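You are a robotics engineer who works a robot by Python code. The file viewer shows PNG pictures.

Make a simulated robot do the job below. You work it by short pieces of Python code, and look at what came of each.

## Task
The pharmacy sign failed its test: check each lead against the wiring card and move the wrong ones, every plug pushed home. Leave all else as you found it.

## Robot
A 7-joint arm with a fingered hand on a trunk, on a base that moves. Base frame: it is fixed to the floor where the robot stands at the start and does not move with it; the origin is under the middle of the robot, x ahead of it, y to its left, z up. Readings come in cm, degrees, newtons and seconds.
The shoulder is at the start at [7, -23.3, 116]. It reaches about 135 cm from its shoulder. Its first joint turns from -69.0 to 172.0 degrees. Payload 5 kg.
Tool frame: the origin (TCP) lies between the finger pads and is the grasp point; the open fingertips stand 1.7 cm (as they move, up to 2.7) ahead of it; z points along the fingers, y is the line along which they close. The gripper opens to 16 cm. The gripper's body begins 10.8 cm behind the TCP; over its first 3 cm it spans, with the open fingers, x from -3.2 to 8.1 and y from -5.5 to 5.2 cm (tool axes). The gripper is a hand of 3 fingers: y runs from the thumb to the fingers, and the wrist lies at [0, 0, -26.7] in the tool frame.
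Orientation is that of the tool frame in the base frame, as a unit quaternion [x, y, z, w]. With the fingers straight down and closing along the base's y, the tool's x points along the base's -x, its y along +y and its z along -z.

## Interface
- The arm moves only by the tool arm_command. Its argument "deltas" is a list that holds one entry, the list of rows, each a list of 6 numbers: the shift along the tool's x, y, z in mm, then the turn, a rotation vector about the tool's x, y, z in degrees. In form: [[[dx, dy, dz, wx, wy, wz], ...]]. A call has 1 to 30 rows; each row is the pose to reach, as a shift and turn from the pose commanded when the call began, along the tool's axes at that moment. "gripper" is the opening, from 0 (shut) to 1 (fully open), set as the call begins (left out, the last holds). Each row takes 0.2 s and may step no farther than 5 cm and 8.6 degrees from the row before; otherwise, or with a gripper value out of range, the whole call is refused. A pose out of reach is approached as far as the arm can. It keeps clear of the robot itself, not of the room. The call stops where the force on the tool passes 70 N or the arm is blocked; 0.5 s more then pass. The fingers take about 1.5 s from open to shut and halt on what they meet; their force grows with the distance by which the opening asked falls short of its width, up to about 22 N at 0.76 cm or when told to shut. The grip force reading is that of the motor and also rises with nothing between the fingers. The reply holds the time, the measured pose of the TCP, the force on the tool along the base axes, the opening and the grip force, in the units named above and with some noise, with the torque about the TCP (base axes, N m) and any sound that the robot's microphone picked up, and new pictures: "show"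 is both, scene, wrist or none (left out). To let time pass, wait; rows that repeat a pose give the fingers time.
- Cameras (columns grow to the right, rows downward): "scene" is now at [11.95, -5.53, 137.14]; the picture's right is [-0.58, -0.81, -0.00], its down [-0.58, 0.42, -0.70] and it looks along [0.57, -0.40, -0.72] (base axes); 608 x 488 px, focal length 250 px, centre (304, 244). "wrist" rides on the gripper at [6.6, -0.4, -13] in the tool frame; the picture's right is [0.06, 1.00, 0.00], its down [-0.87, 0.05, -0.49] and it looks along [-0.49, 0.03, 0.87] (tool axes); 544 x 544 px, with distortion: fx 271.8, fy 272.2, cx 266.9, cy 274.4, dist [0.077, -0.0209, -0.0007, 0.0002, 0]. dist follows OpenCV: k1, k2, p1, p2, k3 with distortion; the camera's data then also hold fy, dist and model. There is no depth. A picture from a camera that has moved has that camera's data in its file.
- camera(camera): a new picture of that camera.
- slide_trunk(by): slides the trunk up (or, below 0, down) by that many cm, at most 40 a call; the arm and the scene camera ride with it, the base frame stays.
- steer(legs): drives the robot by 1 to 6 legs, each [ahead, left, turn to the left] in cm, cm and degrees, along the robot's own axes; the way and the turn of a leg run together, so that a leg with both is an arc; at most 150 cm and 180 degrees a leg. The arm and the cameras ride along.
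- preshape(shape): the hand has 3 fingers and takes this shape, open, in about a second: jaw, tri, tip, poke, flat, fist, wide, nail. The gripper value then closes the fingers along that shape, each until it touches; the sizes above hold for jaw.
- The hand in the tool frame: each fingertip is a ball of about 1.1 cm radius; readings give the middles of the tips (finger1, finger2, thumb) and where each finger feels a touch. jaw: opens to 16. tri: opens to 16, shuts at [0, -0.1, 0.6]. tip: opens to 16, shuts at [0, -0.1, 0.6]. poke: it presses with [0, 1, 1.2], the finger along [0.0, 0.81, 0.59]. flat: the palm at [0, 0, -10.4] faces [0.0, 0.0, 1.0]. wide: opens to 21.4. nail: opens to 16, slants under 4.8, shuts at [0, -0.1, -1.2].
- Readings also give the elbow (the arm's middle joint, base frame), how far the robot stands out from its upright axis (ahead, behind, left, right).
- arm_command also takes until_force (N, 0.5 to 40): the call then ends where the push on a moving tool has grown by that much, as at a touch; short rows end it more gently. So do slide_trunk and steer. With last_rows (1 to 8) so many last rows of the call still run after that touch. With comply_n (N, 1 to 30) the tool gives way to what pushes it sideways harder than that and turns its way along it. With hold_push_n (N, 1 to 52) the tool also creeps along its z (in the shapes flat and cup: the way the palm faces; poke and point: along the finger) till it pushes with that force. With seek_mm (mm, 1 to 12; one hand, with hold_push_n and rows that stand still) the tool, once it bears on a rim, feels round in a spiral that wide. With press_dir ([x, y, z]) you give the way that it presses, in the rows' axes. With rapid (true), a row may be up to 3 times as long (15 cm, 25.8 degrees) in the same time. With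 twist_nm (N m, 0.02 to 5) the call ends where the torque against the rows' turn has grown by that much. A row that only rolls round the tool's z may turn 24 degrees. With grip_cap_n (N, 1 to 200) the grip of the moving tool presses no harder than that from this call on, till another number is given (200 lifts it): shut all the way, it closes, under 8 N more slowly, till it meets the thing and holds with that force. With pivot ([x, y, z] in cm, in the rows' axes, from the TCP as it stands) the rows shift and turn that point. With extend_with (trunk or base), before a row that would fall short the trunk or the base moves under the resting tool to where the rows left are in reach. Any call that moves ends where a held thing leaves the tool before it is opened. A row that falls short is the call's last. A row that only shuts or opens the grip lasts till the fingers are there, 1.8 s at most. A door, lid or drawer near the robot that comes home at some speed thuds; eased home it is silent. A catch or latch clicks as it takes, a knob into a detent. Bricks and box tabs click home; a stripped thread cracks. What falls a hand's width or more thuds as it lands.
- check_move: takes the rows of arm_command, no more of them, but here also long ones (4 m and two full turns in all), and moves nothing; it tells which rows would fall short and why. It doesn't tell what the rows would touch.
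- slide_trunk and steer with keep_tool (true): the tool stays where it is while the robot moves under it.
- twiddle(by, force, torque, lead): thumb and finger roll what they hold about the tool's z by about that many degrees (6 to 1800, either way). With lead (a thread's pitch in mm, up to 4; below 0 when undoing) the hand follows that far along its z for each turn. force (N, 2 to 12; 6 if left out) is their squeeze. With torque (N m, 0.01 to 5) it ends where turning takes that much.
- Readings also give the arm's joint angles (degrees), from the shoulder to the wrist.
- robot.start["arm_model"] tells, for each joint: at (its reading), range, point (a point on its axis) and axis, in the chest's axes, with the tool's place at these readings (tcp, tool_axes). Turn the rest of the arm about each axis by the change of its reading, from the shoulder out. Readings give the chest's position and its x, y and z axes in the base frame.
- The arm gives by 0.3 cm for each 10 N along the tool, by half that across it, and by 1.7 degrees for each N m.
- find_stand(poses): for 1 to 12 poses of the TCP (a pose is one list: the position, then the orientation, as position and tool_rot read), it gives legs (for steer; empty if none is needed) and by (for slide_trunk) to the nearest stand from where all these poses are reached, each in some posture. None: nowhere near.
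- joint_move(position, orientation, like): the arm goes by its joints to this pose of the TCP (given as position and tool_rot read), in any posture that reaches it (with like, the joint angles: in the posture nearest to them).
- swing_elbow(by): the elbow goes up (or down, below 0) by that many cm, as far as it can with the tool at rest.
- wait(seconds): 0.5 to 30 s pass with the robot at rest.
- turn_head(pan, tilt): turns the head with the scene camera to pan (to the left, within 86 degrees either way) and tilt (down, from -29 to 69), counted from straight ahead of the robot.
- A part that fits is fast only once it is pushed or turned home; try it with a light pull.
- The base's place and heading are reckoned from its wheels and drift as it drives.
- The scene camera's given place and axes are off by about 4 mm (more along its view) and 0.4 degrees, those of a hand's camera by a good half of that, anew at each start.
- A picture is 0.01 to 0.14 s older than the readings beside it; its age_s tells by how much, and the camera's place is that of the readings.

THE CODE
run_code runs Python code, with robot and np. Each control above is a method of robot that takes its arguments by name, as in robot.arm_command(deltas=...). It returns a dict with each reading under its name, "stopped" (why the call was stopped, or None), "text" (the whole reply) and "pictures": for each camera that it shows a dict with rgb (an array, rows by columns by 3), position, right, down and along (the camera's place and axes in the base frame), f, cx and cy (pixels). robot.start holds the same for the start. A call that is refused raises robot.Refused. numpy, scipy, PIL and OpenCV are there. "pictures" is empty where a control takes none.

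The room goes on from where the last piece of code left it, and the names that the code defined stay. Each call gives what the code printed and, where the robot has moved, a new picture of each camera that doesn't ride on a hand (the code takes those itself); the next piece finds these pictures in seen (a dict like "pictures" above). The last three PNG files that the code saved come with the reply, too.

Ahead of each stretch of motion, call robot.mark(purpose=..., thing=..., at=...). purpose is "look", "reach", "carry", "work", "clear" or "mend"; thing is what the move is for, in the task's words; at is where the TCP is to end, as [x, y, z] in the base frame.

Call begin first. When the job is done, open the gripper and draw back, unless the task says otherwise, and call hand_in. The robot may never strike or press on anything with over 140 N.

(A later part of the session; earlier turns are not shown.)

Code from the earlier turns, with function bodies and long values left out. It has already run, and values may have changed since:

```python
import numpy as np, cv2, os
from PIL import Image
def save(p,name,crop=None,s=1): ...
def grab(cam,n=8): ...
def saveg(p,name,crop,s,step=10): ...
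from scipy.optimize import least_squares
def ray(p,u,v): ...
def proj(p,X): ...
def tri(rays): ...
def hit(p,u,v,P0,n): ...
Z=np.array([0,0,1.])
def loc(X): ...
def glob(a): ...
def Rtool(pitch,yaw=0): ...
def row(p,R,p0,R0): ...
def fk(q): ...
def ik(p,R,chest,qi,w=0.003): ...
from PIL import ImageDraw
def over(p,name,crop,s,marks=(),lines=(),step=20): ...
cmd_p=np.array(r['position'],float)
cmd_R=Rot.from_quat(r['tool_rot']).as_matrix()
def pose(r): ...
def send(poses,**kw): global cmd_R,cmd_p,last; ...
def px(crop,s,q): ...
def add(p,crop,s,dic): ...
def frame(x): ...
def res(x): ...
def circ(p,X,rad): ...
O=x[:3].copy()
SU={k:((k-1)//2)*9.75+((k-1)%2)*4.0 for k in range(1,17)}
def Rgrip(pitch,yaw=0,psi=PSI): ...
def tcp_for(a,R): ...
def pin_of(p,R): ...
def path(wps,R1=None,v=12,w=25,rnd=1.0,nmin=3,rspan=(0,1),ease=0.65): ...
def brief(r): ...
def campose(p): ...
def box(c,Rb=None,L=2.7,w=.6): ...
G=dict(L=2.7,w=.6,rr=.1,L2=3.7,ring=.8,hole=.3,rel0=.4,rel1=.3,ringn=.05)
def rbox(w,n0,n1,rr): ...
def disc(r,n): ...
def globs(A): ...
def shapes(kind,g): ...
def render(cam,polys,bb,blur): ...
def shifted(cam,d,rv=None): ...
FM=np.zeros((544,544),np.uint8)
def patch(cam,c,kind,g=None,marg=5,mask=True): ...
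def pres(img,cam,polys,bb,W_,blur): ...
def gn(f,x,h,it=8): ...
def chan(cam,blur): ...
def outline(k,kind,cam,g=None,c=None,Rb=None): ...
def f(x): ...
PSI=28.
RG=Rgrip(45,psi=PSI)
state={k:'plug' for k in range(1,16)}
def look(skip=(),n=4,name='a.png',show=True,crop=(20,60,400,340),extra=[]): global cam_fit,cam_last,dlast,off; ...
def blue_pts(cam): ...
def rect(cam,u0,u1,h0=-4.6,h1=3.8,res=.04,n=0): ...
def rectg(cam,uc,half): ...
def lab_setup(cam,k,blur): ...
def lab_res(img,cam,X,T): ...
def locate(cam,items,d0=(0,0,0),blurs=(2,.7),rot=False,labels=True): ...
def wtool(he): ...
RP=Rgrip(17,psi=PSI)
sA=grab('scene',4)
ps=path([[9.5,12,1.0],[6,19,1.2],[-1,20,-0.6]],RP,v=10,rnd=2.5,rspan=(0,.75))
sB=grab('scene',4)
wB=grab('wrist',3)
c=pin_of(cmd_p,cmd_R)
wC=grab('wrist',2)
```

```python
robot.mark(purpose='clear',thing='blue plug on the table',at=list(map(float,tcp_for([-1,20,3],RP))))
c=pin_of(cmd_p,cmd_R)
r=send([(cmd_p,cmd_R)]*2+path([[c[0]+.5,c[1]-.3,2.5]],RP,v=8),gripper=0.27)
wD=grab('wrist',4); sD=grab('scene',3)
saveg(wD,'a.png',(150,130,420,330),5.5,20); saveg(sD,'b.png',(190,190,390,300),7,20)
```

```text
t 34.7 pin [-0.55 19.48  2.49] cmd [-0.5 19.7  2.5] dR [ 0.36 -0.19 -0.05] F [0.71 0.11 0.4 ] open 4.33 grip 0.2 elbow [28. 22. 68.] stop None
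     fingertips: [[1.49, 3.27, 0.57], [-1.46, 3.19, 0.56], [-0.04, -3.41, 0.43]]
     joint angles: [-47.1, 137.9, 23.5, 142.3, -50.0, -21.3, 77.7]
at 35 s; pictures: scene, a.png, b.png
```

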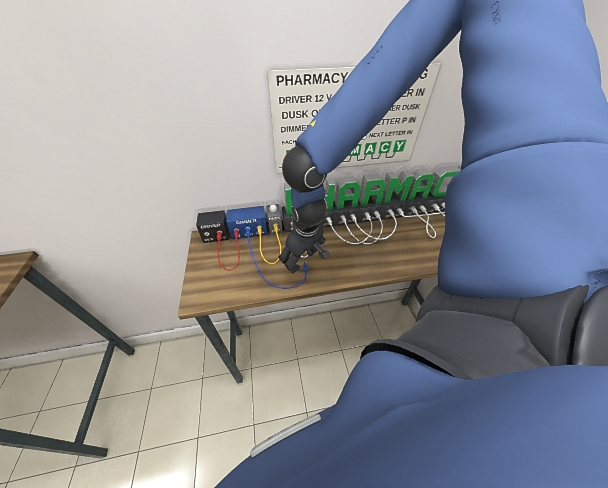

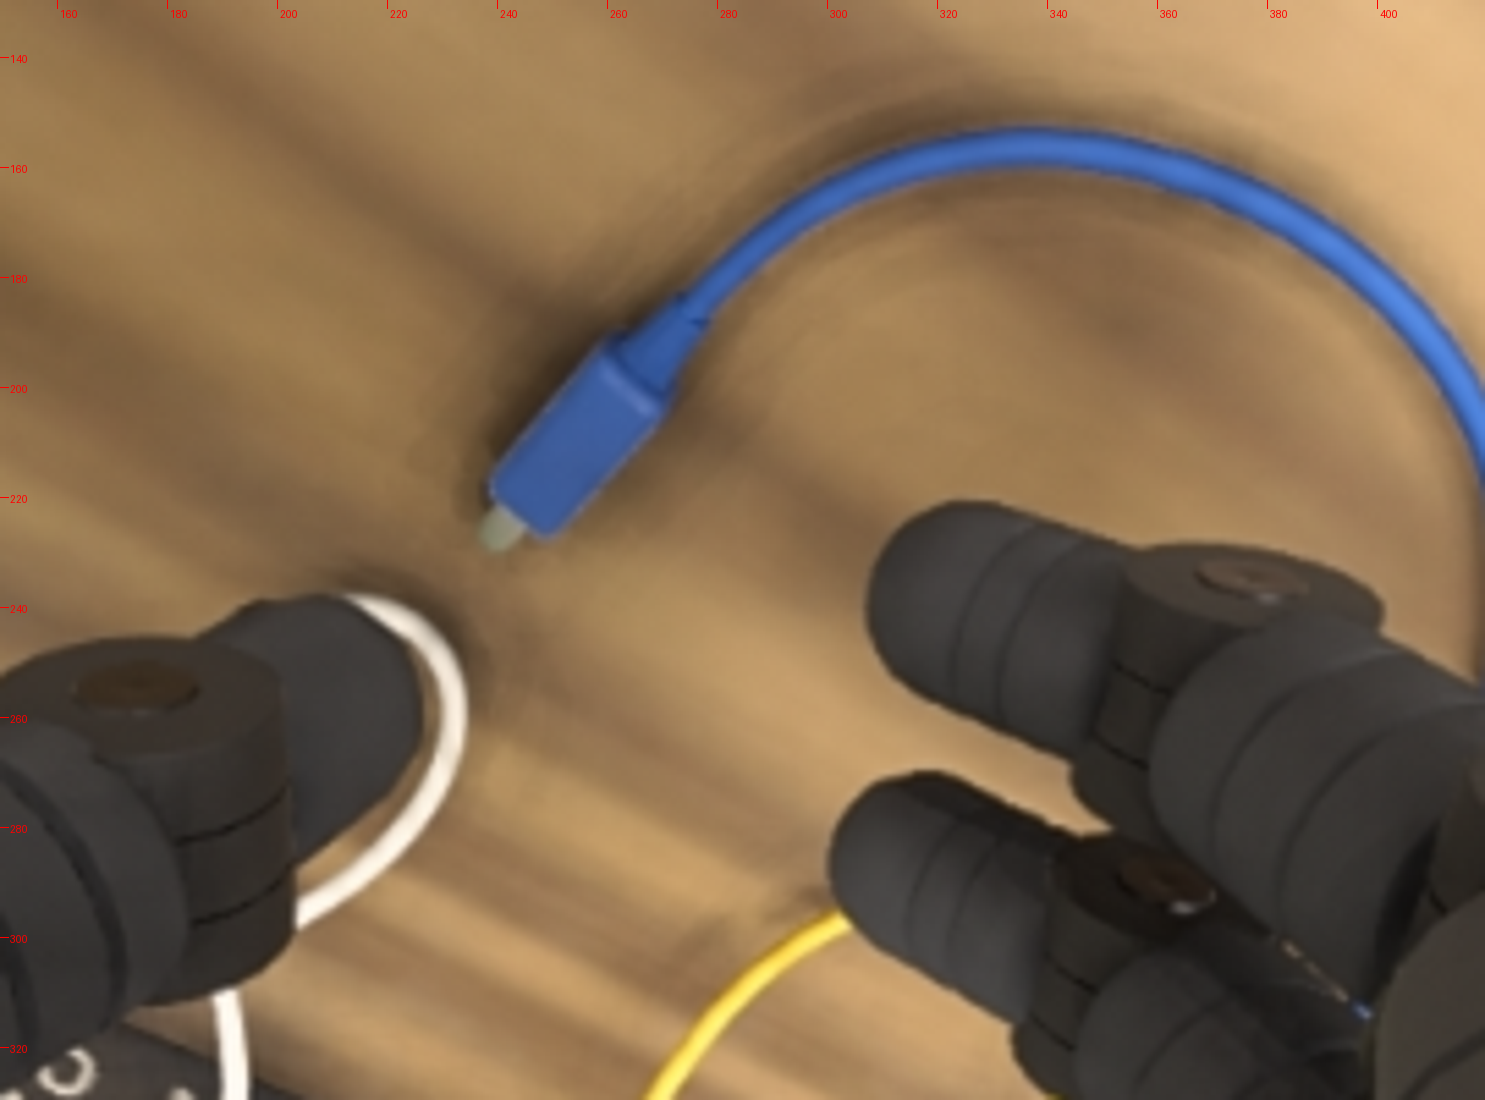

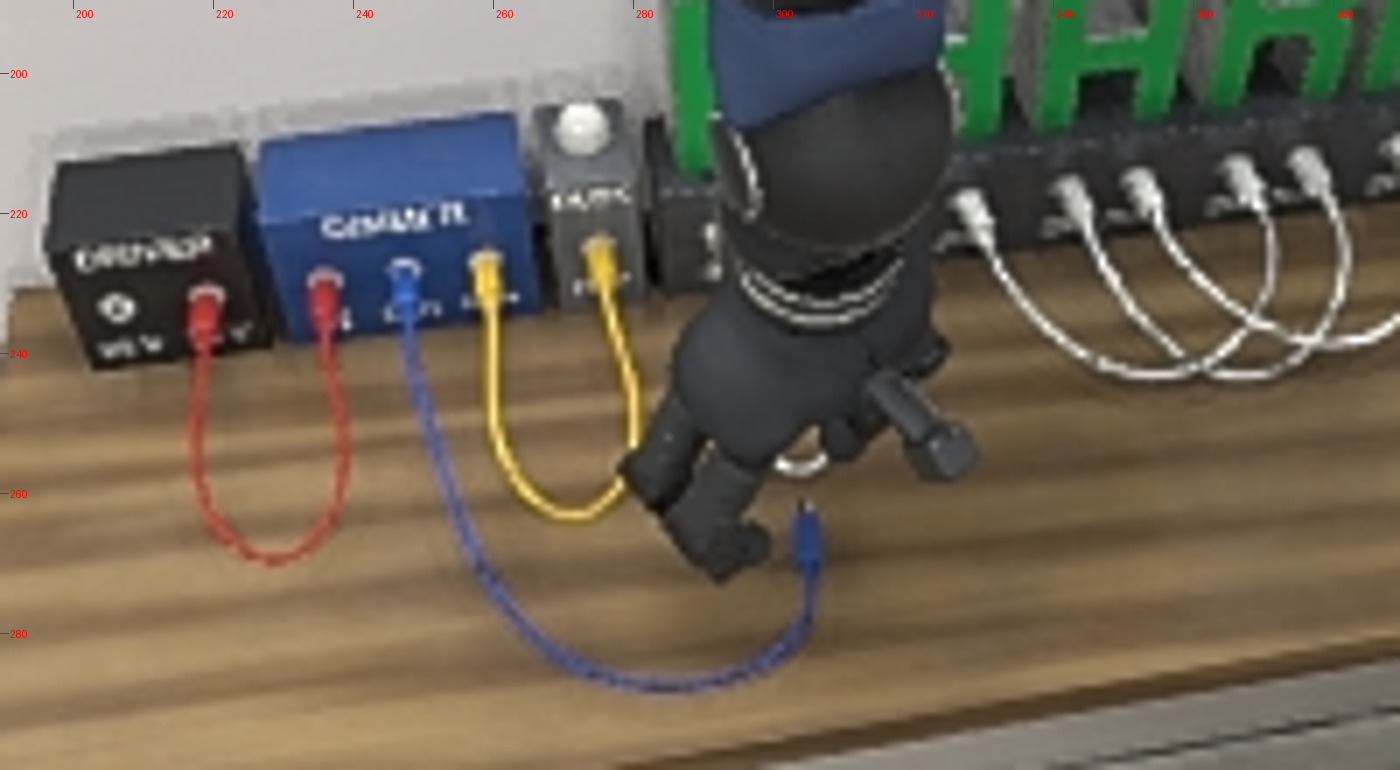

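```python
cD=shifted(wD,[.15,.1,-.12])
f_=lambda q,h:loc(hit(cD,*px((150,130),5.5,q),O+h*Z,Z))
print('front top',f_((518,517),-2.97),'rear top',f_((630,385),-2.97),'pin tip',f_((490,545),-3.53),'relief end',f_((693,310),-3.53))
NG=1.95; OPEN=0.085
def chk(ps):
    t=robot.check_move(deltas=[[list(map(float,row(p,R,cmd_p,cmd_R))) for p,R in ps]])['text'].split('\n')[0]
    if 'every row' not in t: raise RuntimeError(t)
    return ps
off0=np.array([.15,-.05,.08])
def pregrasp(k,via,name,**kw):
    robot.mark(purpose='reach',thing=name,at=list(map(float,tcp_for([SU[k],NG,0],RG))))
    send(chk(path(via+[np.array([SU[k]-.2,NG+3.6,3.9])-off0,np.array([SU[k],NG+1.6,1.6])-off0],RG,v=12,rnd=1.2,**kw)),gripper=OPEN)
    return look(skip=(k,k-1,k-2),show=False)
def final(k):
    send(path([np.array([SU[k],NG,0])-off],RG,v=4))
    return look(skip=(k,k+1,k-1,k-2),extra=outline(k,'plug',cam_fit)*0)
k=7
pregrasp(k,[[12,12,5.5]],'white plug in R IN',rspan=(.1,.8))
tr=final(k)
```

```text
front top [ 1.44 17.82 -2.97] rear top [ 1.16 20.35 -2.97] pin tip [ 1.48 16.76 -3.53] relief end [ 0.93 21.33 -3.53]
t 39.2 pin [29.    3.2   1.38] cmd [29.1   3.6   1.52] dR [ 0.34 -0.26 -0.35] F [0.08 1.84 0.9 ] open 1.46 grip 0.1 elbow [57. 44. 59.] stop None
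     fingertips: [[1.53, 1.72, 0.6], [-1.46, 1.64, 0.55], [-0.03, -1.76, 0.41]]
     joint angles: [3.5, 111.0, -46.4, 129.9, -8.8, -40.4, 8.9]
vis pin [29.07  3.22  1.49] off [-0.03 -0.38 -0.03] d [ 0.23  0.15 -0.12] rms 0.50 n (2, 4)
t 41.0 pin [29.23  2.14  0.06] cmd [29.28  2.33  0.03] dR [ 0.3  -0.24 -0.24] F [ 0.36 -0.17  0.4 ] open 1.27 grip 0.1 elbow [57. 43. 57.] stop None
     fingertips: [[1.48, 1.66, 0.71], [-1.46, 1.64, 0.55], [-0.02, -1.87, 0.48]]
     joint angles: [3.0, 108.8, -45.7, 128.0, -9.0, -40.4, 7.6]
vis pin [29.17  2.03  0.02] off [-0.11 -0.3  -0.01] d [ 0.09  0.14 -0.06] rms 0.56 n (1, 4)
at 41 s; pictures: scene, a.png
```

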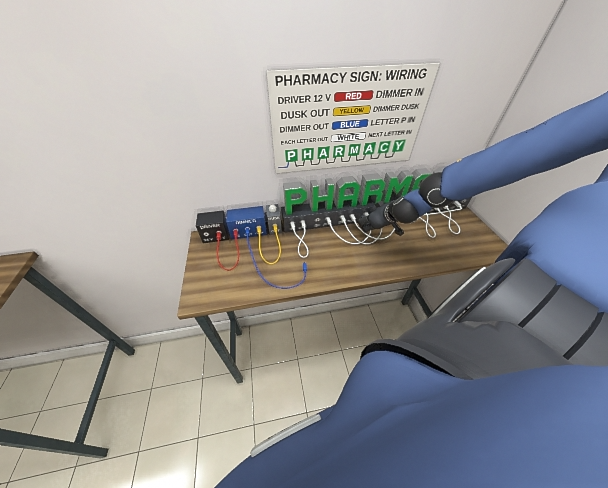

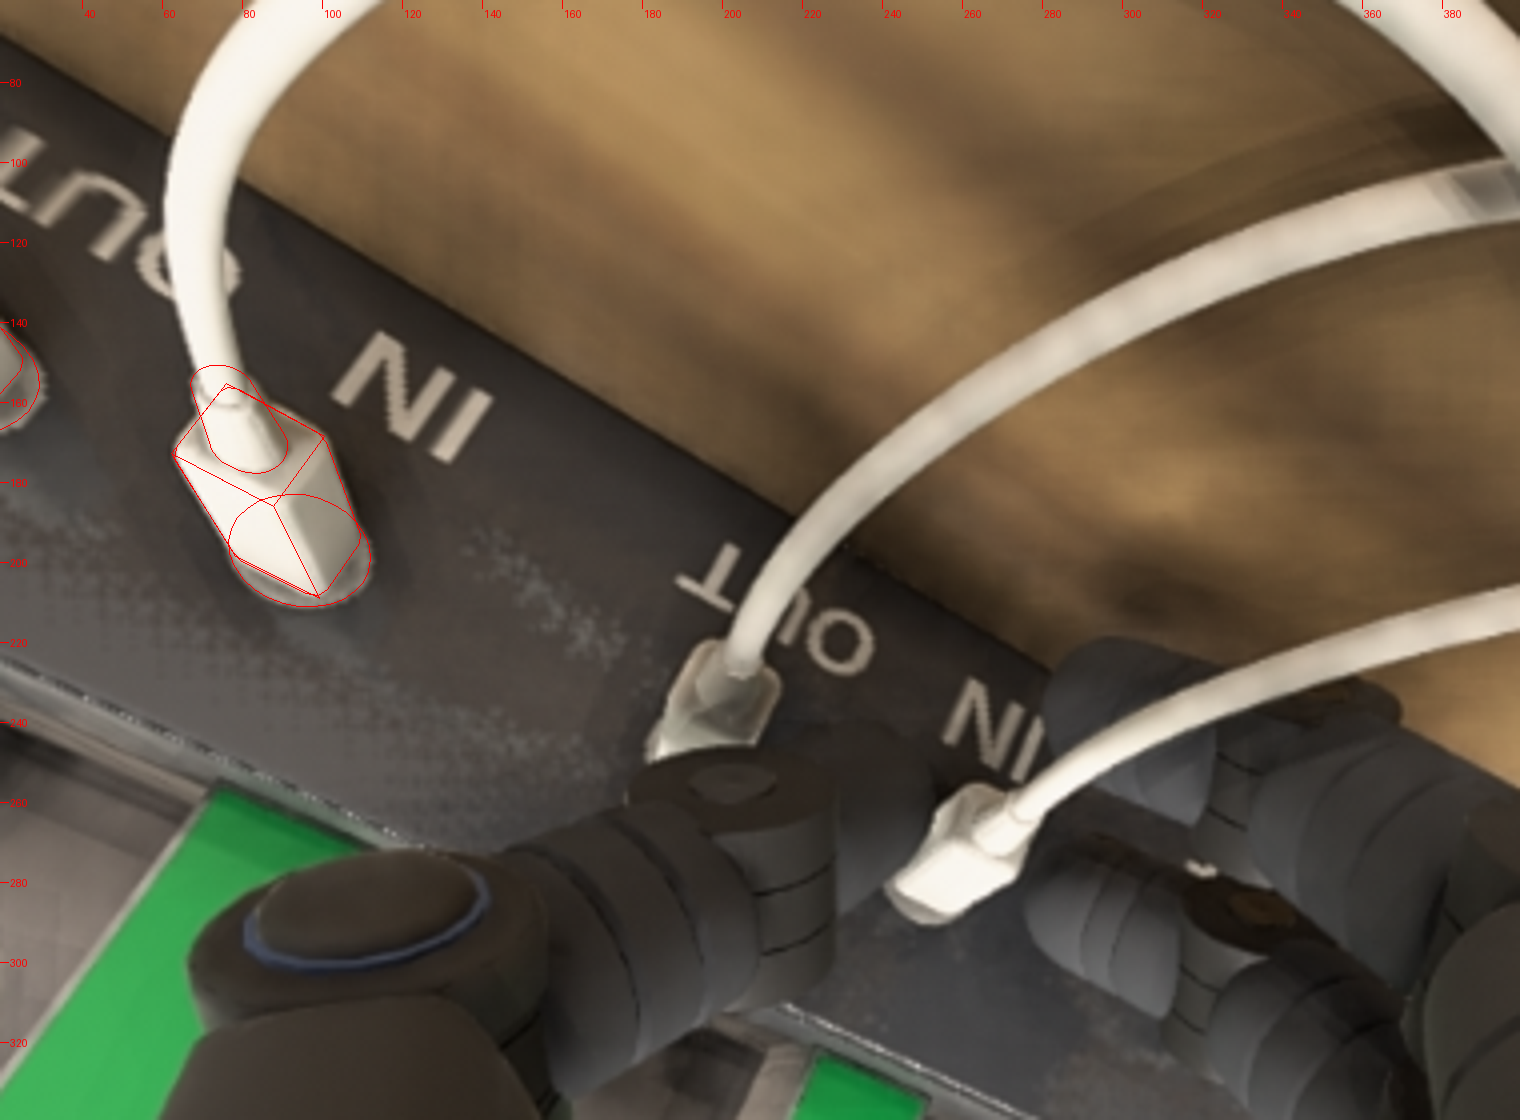

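```python
def pinch(k,cap=13):
    global g_true,g_cam,g_r
    r=send([(cmd_p,cmd_R)],gripper=0.0,grip_cap_n=cap); g_r=r
    g_true=look(skip=(k,k+1,k-1,k-2),show=False,n=2); g_cam=cam_last
def pull(k,name):
    robot.mark(purpose='work',thing='pull out '+name,at=list(map(float,tcp_for([SU[k],NG+2.4,0],RG))))
    c=pin_of(cmd_p,cmd_R); r=send(path([c+[0,2.4,0]],RG,v=4),until_force=30); state[k]='empty'; return r
def pair(cams,name,crop=(225,235,315,305),s=8,gam=.7):
    ims=[Image.fromarray((255*(np.clip(c['rgb'],0,255)/255)**gam).astype(np.uint8)).crop(crop) for c in cams]
    ims=[i.resize((i.width*s,i.height*s),Image.BICUBIC) for i in ims]; W_,H_=ims[0].size
    out=Image.new('RGB',(W_*min(2,len(ims)),H_*((len(ims)+1)//2)))
    for j,i in enumerate(ims):
        d=ImageDraw.Draw(i)
        for x in range(0,crop[2]-crop[0],10):
            for y in range(0,crop[3]-crop[1],10): d.ellipse([x*s-1,y*s-1,x*s+1,y*s+1],fill=(255,0,0))
        out.paste(i,((j%2)*W_,(j//2)*H_))
    out.save(name)
pinch(7)
r=pull(7,'the white plug in R IN')
wE=grab('wrist',2); pair([g_cam,wE],'a.png')
```

```text
t 42.2 pin [29.21  2.1   0.06] cmd [29.28  2.33  0.03] dR [ 0.27 -0.33 -0.12] F [ 1.44 -1.88  0.1 ] open 0.25 grip 6.3 elbow [58. 44. 57.] stop None
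     mean force: [0.21, -0.67, 0.28]
     fingertips: [[1.51, 0.74, 0.49], [-1.51, 1.42, 0.6], [0.03, -1.34, 0.51]]
     touch: [-, [-1.1, 0.62, 0.58], [-0.54, -0.45, 0.44]]
     joint angles: [3.1, 108.9, -45.7, 127.9, -9.0, -40.3, 7.6]
vis pin [29.26  1.98  0.08] off [-0.02 -0.35  0.05] d [ 0.13  0.18 -0.06] rms 0.59 n (1, 4)
t 43.6 pin [29.22  4.28 -0.05] cmd [29.28  4.73  0.03] dR [ 0.2  -0.35 -0.26] F [ 0.42 -4.06  0.5 ] open 0.0 grip 12.8 elbow [57. 44. 58.] stop None
     fingertips: [[1.53, 0.37, 0.36], [-1.44, 0.68, 0.45], [0.03, -0.8, 0.32]]
     touch: [-, [-1.07, 0.32, 0.74], [-0.28, -0.1, 0.49]]
     joint angles: [3.3, 110.3, -48.7, 130.4, -5.5, -41.8, 6.5]
at 44 s; pictures: scene, a.png
```

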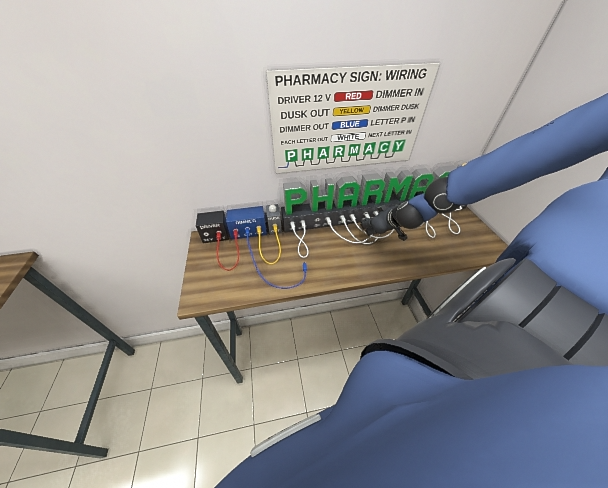

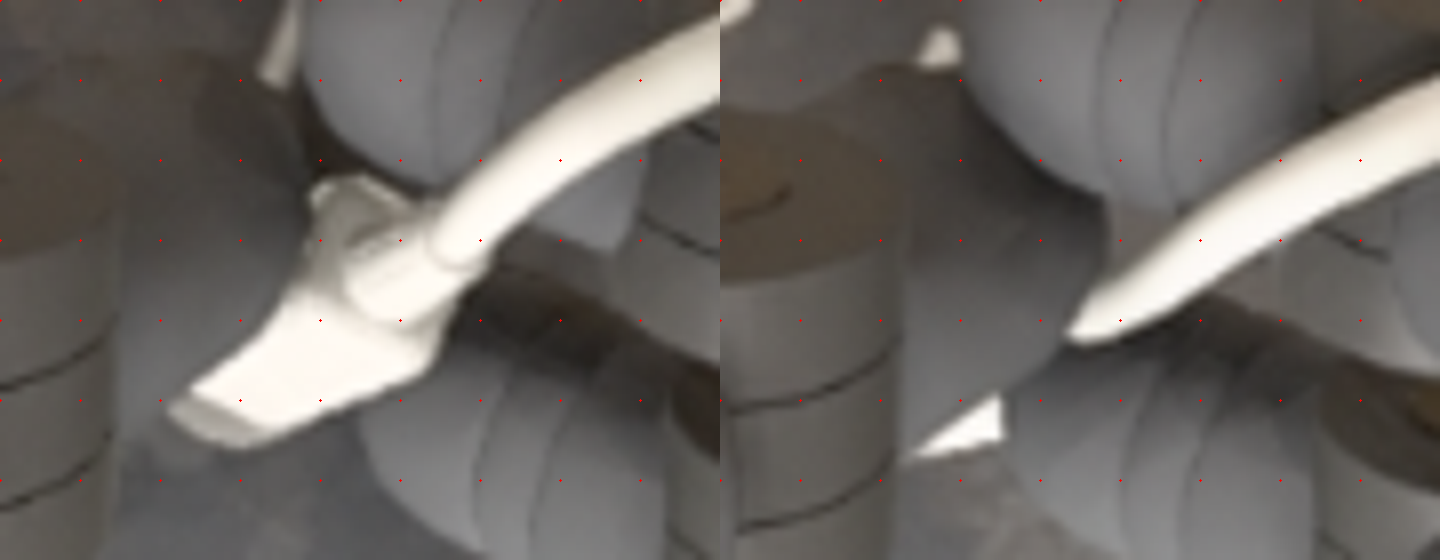

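```python
state[7]='plug'
robot.mark(purpose='mend',thing='white plug in R IN, grip again after the slip',at=list(map(float,tcp_for([SU[7],NG,0],RG))))
r=send([(cmd_p,cmd_R)],gripper=OPEN,grip_cap_n=200)
tr=look(skip=(5,6,8),crop=(120,150,380,340))
saveg(cam_last,'b.png',(190,200,360,330),8,10)
```

```text
t 45.1 pin [29.12  4.52  0.11] cmd [29.28  4.73  0.03] dR [ 0.26 -0.22 -0.13] F [ 0.59 -0.16  0.  ] open 1.47 grip 0.1 elbow [57. 44. 58.] stop None
     mean force: [-0.07, -0.01, 0.04]
     fingertips: [[1.55, 1.68, 0.55], [-1.51, 1.67, 0.61], [0.02, -1.91, 0.45]]
     joint angles: [3.3, 110.4, -48.8, 130.5, -5.4, -41.7, 6.4]
vis pin [29.18  4.42  0.09] off [-0.1  -0.31  0.06] d [ 0.01  0.43 -0.19] rms 0.53 n (2, 4)
at 45 s; pictures: scene, a.png, b.png
```

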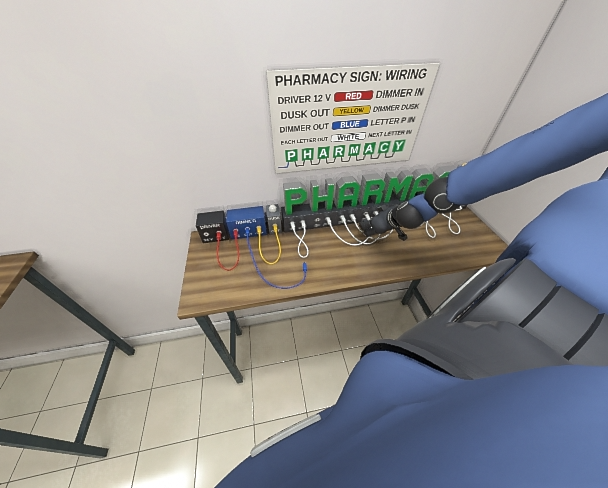

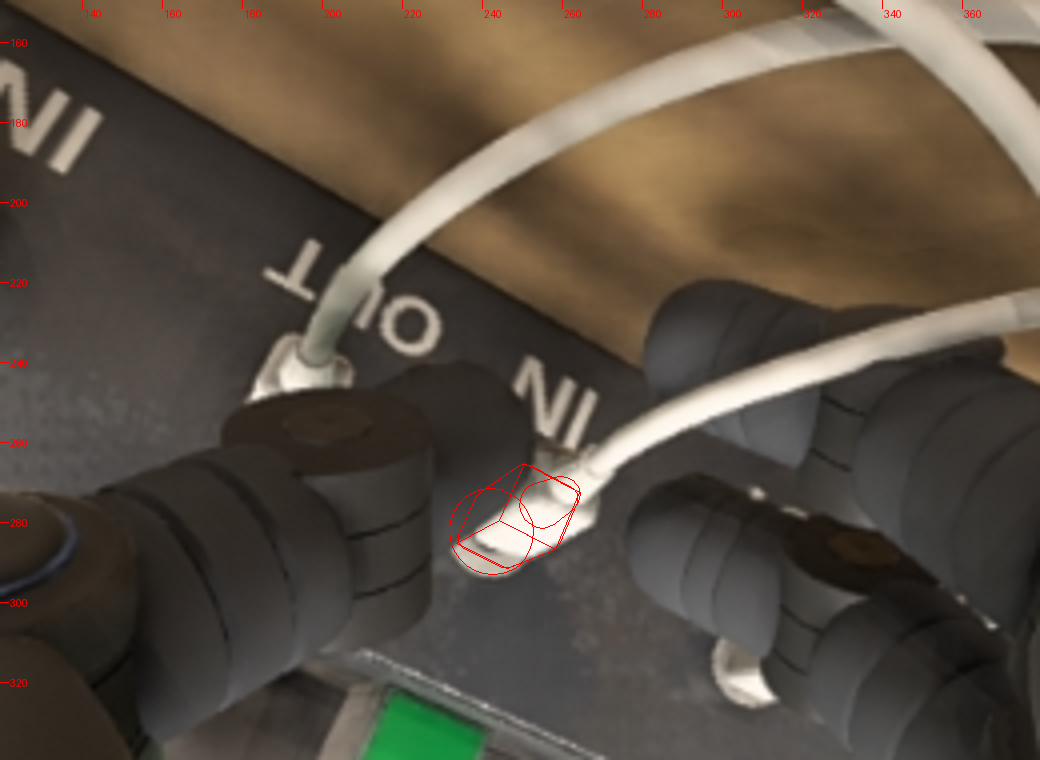

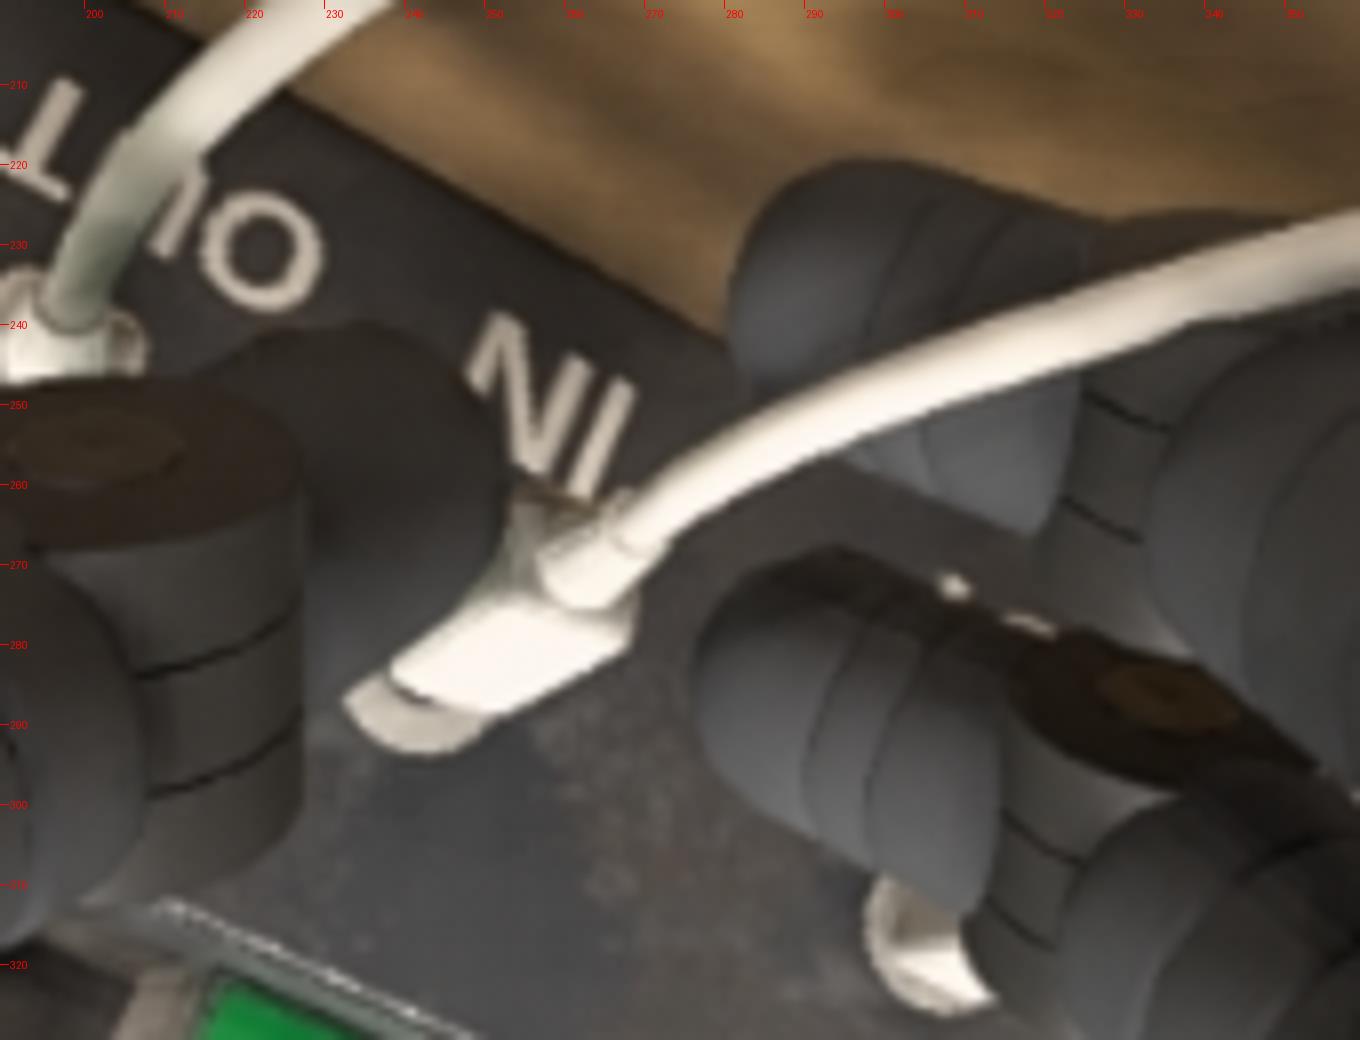

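```python
def depth(cam,k,mask=True,rng_=np.arange(-.3,1.3,.1)):
    c=np.array([SU[k],0,0]); img=chan(cam,.6); out=[]
    bb,W_=patch(cam,c+[0,.3,0],'plug',marg=7,mask=False); x0,y0,x1,y1=bb
    if mask: W_=W_*(1-cv2.erode(FM,np.ones((13,13)))[y0:y1,x0:x1])
    for t in rng_:
        pl=[shapes('plug',G)[0]+c]+[s_+c+[0,t,0] for s_ in shapes('free',G)]
        out.append(np.mean(pres(img,cam,pl,bb,W_,.6)**2))
    out=np.array(out); return rng_[out.argmin()],out
t,o_=depth(cam_fit,7); print(t,o_)
over(cam_fit,'a.png',(215,240,295,305),14,[],outline(7,'free',cam_fit,c=np.array([SU[7],t,0])),10)
```

```text
0.8 [0.91 0.88 0.84 0.8  0.77 0.73 0.69 0.65 0.62 0.58 0.57 0.56 0.57 0.56 0.57 0.57]
at 45 s; pictures: a.png
```

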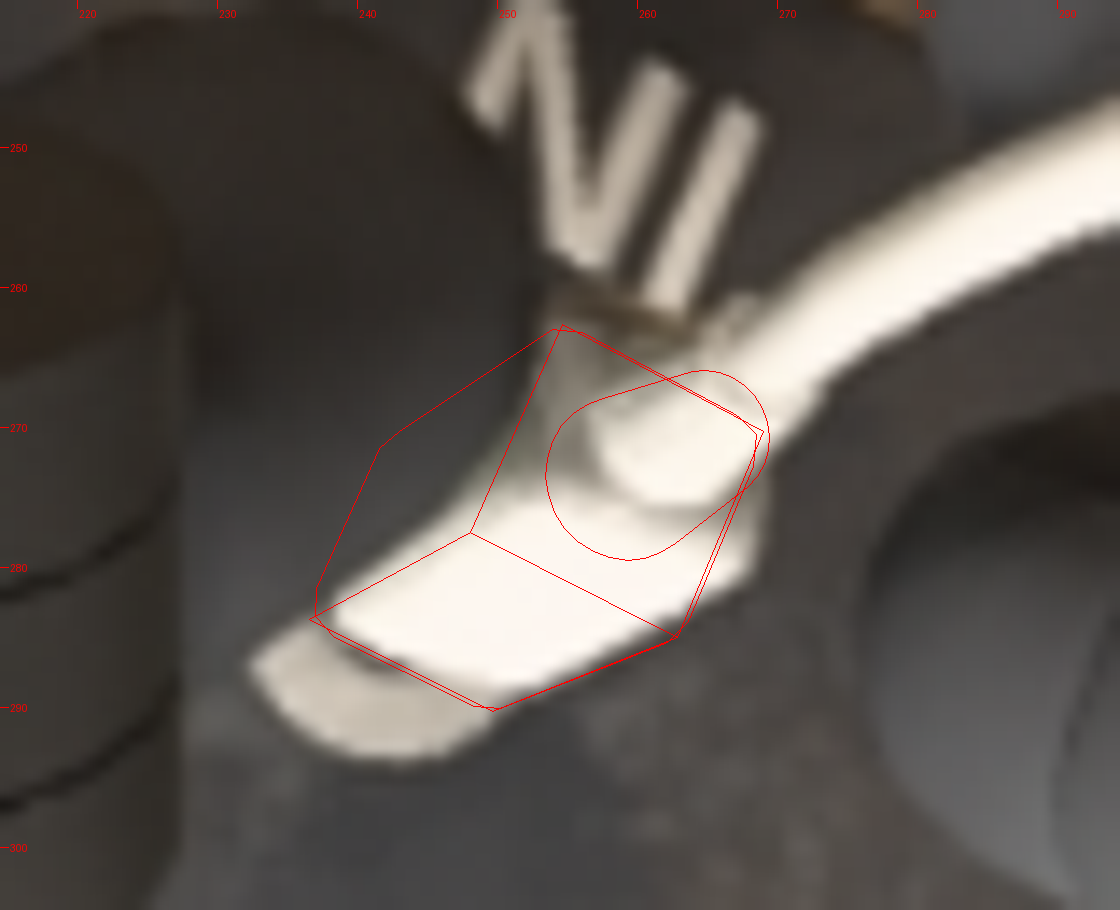

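```python
def plugR(pitch,yaw,roll=0):  # in (u,n,h); pitch>0: rear up, yaw>0: rear toward +u
    a,b=np.radians(pitch),np.radians(yaw); ax=np.array([np.sin(b)*np.cos(a),np.cos(b)*np.cos(a),np.sin(a)]); e1=np.array([np.cos(b),-np.sin(b),0]); e3=np.cross(e1,ax)
    c,s_=np.cos(np.radians(roll)),np.sin(np.radians(roll))
    return np.stack([c*e1+s_*e3,ax,c*e3-s_*e1],1)
pts_=[((-.5,.1,.52),(249,288.5)),((.5,.1,.52),(238.3,283.3)),((-.52,2.72,.52),(267.5,280.3)),((0,2.78,0),(262.3,270)),((0,3.8,0),(268.5,264.5))]
def f(x): 
    Rb=plugR(x[1],x[2]); return np.ravel([proj(cam_fit,globs(np.array([SU[7],0,0])+Rb@(np.array(a)+[0,x[0],0])))[0]-b for a,b in pts_])
s=least_squares(f,[.8,0,0]); print(s.x,s.fun)
Rb=plugR(*s.x[1:]); over(cam_fit,'a.png',(215,240,295,305),14,[],outline(7,'free',cam_fit,c=np.array([SU[7],0,0])+Rb@[0,s.x[0],0],Rb=Rb),10)
print(np.array([SU[7],0,0])+Rb@[0,s.x[0]+1.8,0])
```

```text
[ 0.72 -6.21 -1.68] [ 1.08  0.81 -0.72 -0.35 -1.27  0.32 -0.05 -0.65  0.94  0.11]
[29.18  2.5  -0.27]
at 45 s; pictures: a.png
```

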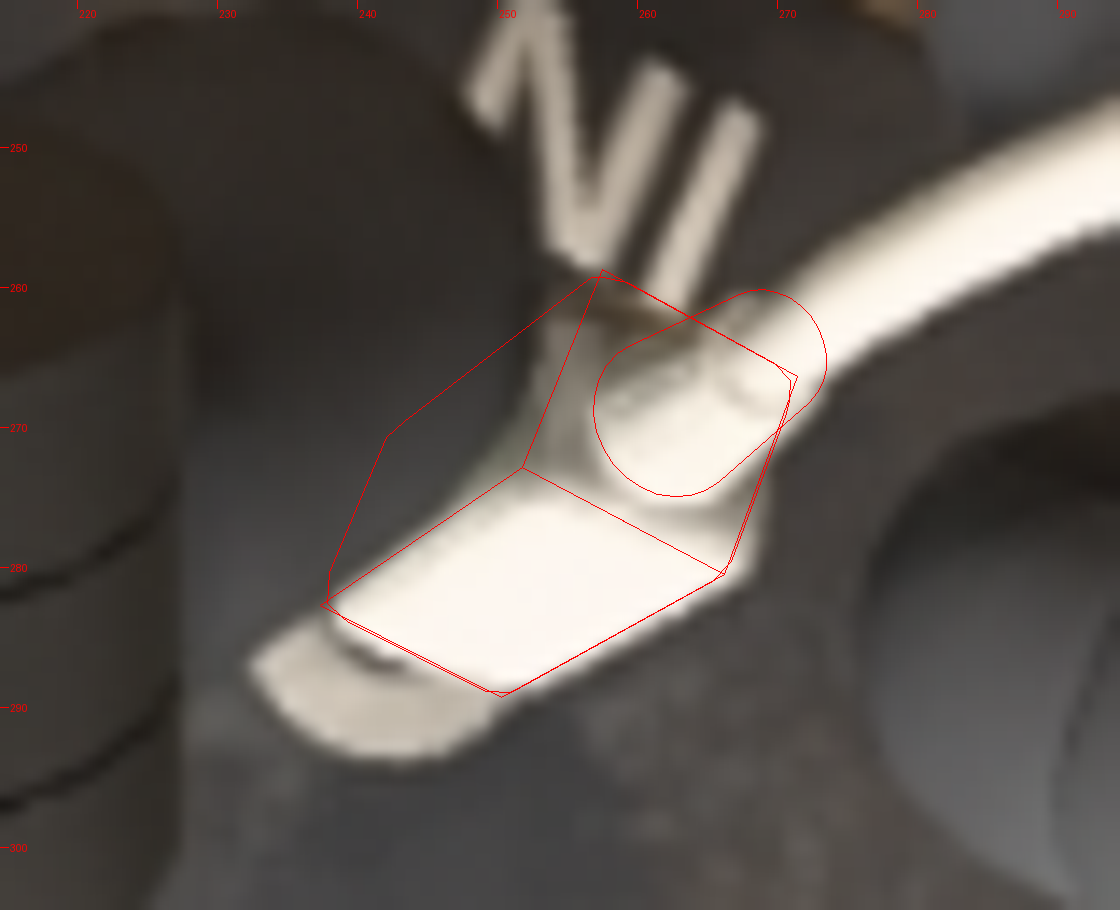

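```python
NG=1.85
R51=Rgrip(51,psi=PSI); tgt=np.array([29.2,2.55,-0.27])
r=send(path([tgt-off],R51,v=3))
tr=look(skip=(5,6,7,8),show=False)
if np.abs(tr-tgt).max()<.2:
    r=send([(cmd_p,cmd_R)],gripper=0.0,grip_cap_n=200); g_cam=grab('wrist',1)
    robot.mark(purpose='work',thing='pull out the white plug in R IN',at=list(map(float,tcp_for([SU[7],4.4,0],RG))))
    c=pin_of(cmd_p,cmd_R); r=send(path([c+[0,.9,-.08],c+[0,2,.2]],RG,v=3,rspan=(.5,1),rnd=.2),until_force=30); state[7]='empty'
    wE=grab('wrist',2); pair([g_cam,wE],'a.png')
```

```text
t 46.3 pin [29.32  2.73 -0.52] cmd [29.3   2.86 -0.33] dR [ 0.16  0.05 -0.03] F [-0.42  0.75  0.  ] open 1.4 grip 0.0 elbow [58. 44. 55.] stop None
     fingertips: [[1.55, 1.68, 0.55], [-1.51, 1.67, 0.61], [0.03, -1.84, 0.4]]
     touch: [-, -, [0.46, -3.4, -0.19]]
     joint angles: [3.4, 107.3, -52.1, 129.0, 5.8, -45.6, -3.3]
vis pin [29.22  2.59 -0.37] off [-0.08 -0.27 -0.04] d [ 0.09  0.26 -0.18] rms 0.53 n (1, 4)
t 47.2 pin [29.23  2.57 -0.25] cmd [29.3   2.86 -0.33] dR [ 0.03  0.1  -0.35] F [1.91 0.32 1.  ] open 0.57 grip 15.4 elbow [58. 43. 55.] stop None
     mean force: [-0.65, -0.04, 0.11]
     fingertips: [[1.54, 1.31, 0.53], [-1.47, 1.18, 0.63], [-0.05, -1.55, 0.49]]
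     touch: [[1.14, 0.77, -0.04], [-1.21, 0.42, 0.54], [-0.36, -0.68, 0.46]]
     joint angles: [3.5, 107.3, -52.1, 129.0, 6.0, -45.6, -3.4]
t 48.6 pin [29.17  4.59 -0.07] cmd [29.3   4.86 -0.13] dR [ 0.19 -0.29  0.1 ] F [-0.37  0.39 -0.6 ] open 0.36 grip 19.8 elbow [57. 44. 58.] stop None
     fingertips: [[1.5, 0.96, 0.48], [-1.49, 1.26, 0.6], [-0.02, -1.18, 0.43]]
     touch: [[0.92, 0.87, -0.18], [-1.19, 0.56, 0.59], [-0.37, -0.44, 0.41]]
     joint angles: [3.3, 110.3, -49.2, 130.4, -4.8, -41.8, 5.7]
at 49 s; pictures: scene, a.png
```

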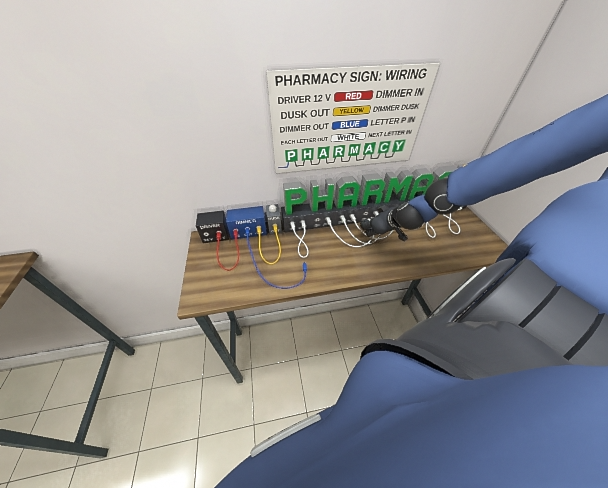

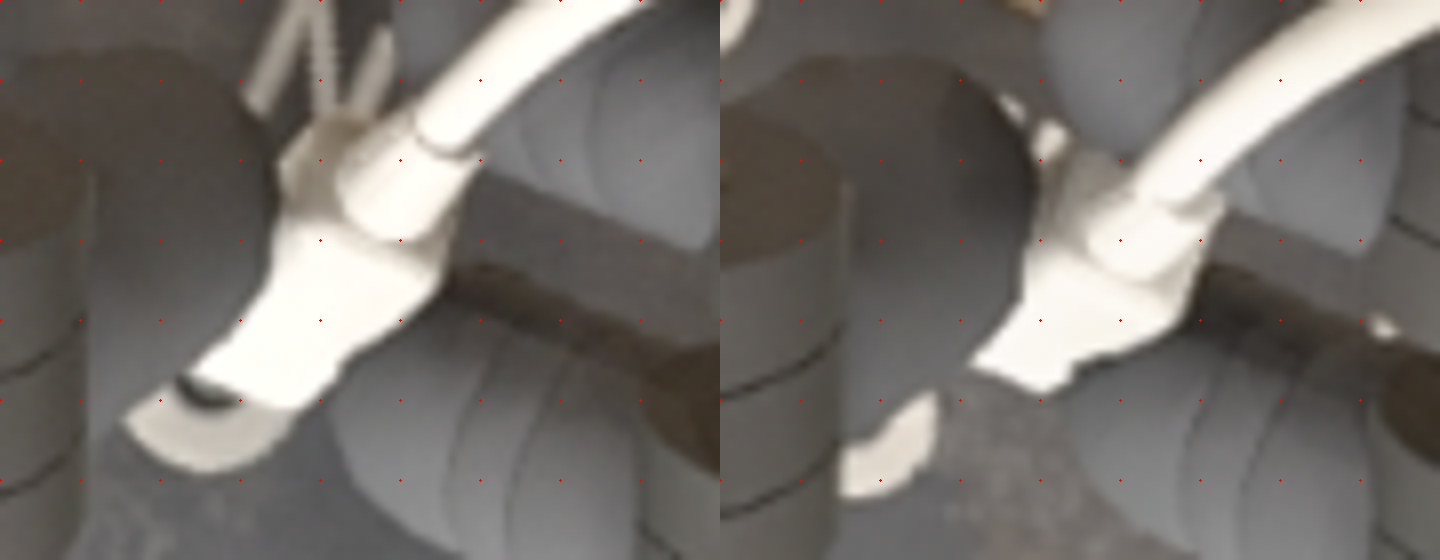

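```python
wE=grab('wrist',4)
p=dict(wE); p['rgb']=255*(wE['rgb']/255)**1.0
saveg(p,'a.png',(240,240,305,298),22,5)
p=dict(g_cam); saveg(p,'b.png',(235,235,300,298),22,5)
```

```text
at 49 s; pictures: a.png, b.png
```

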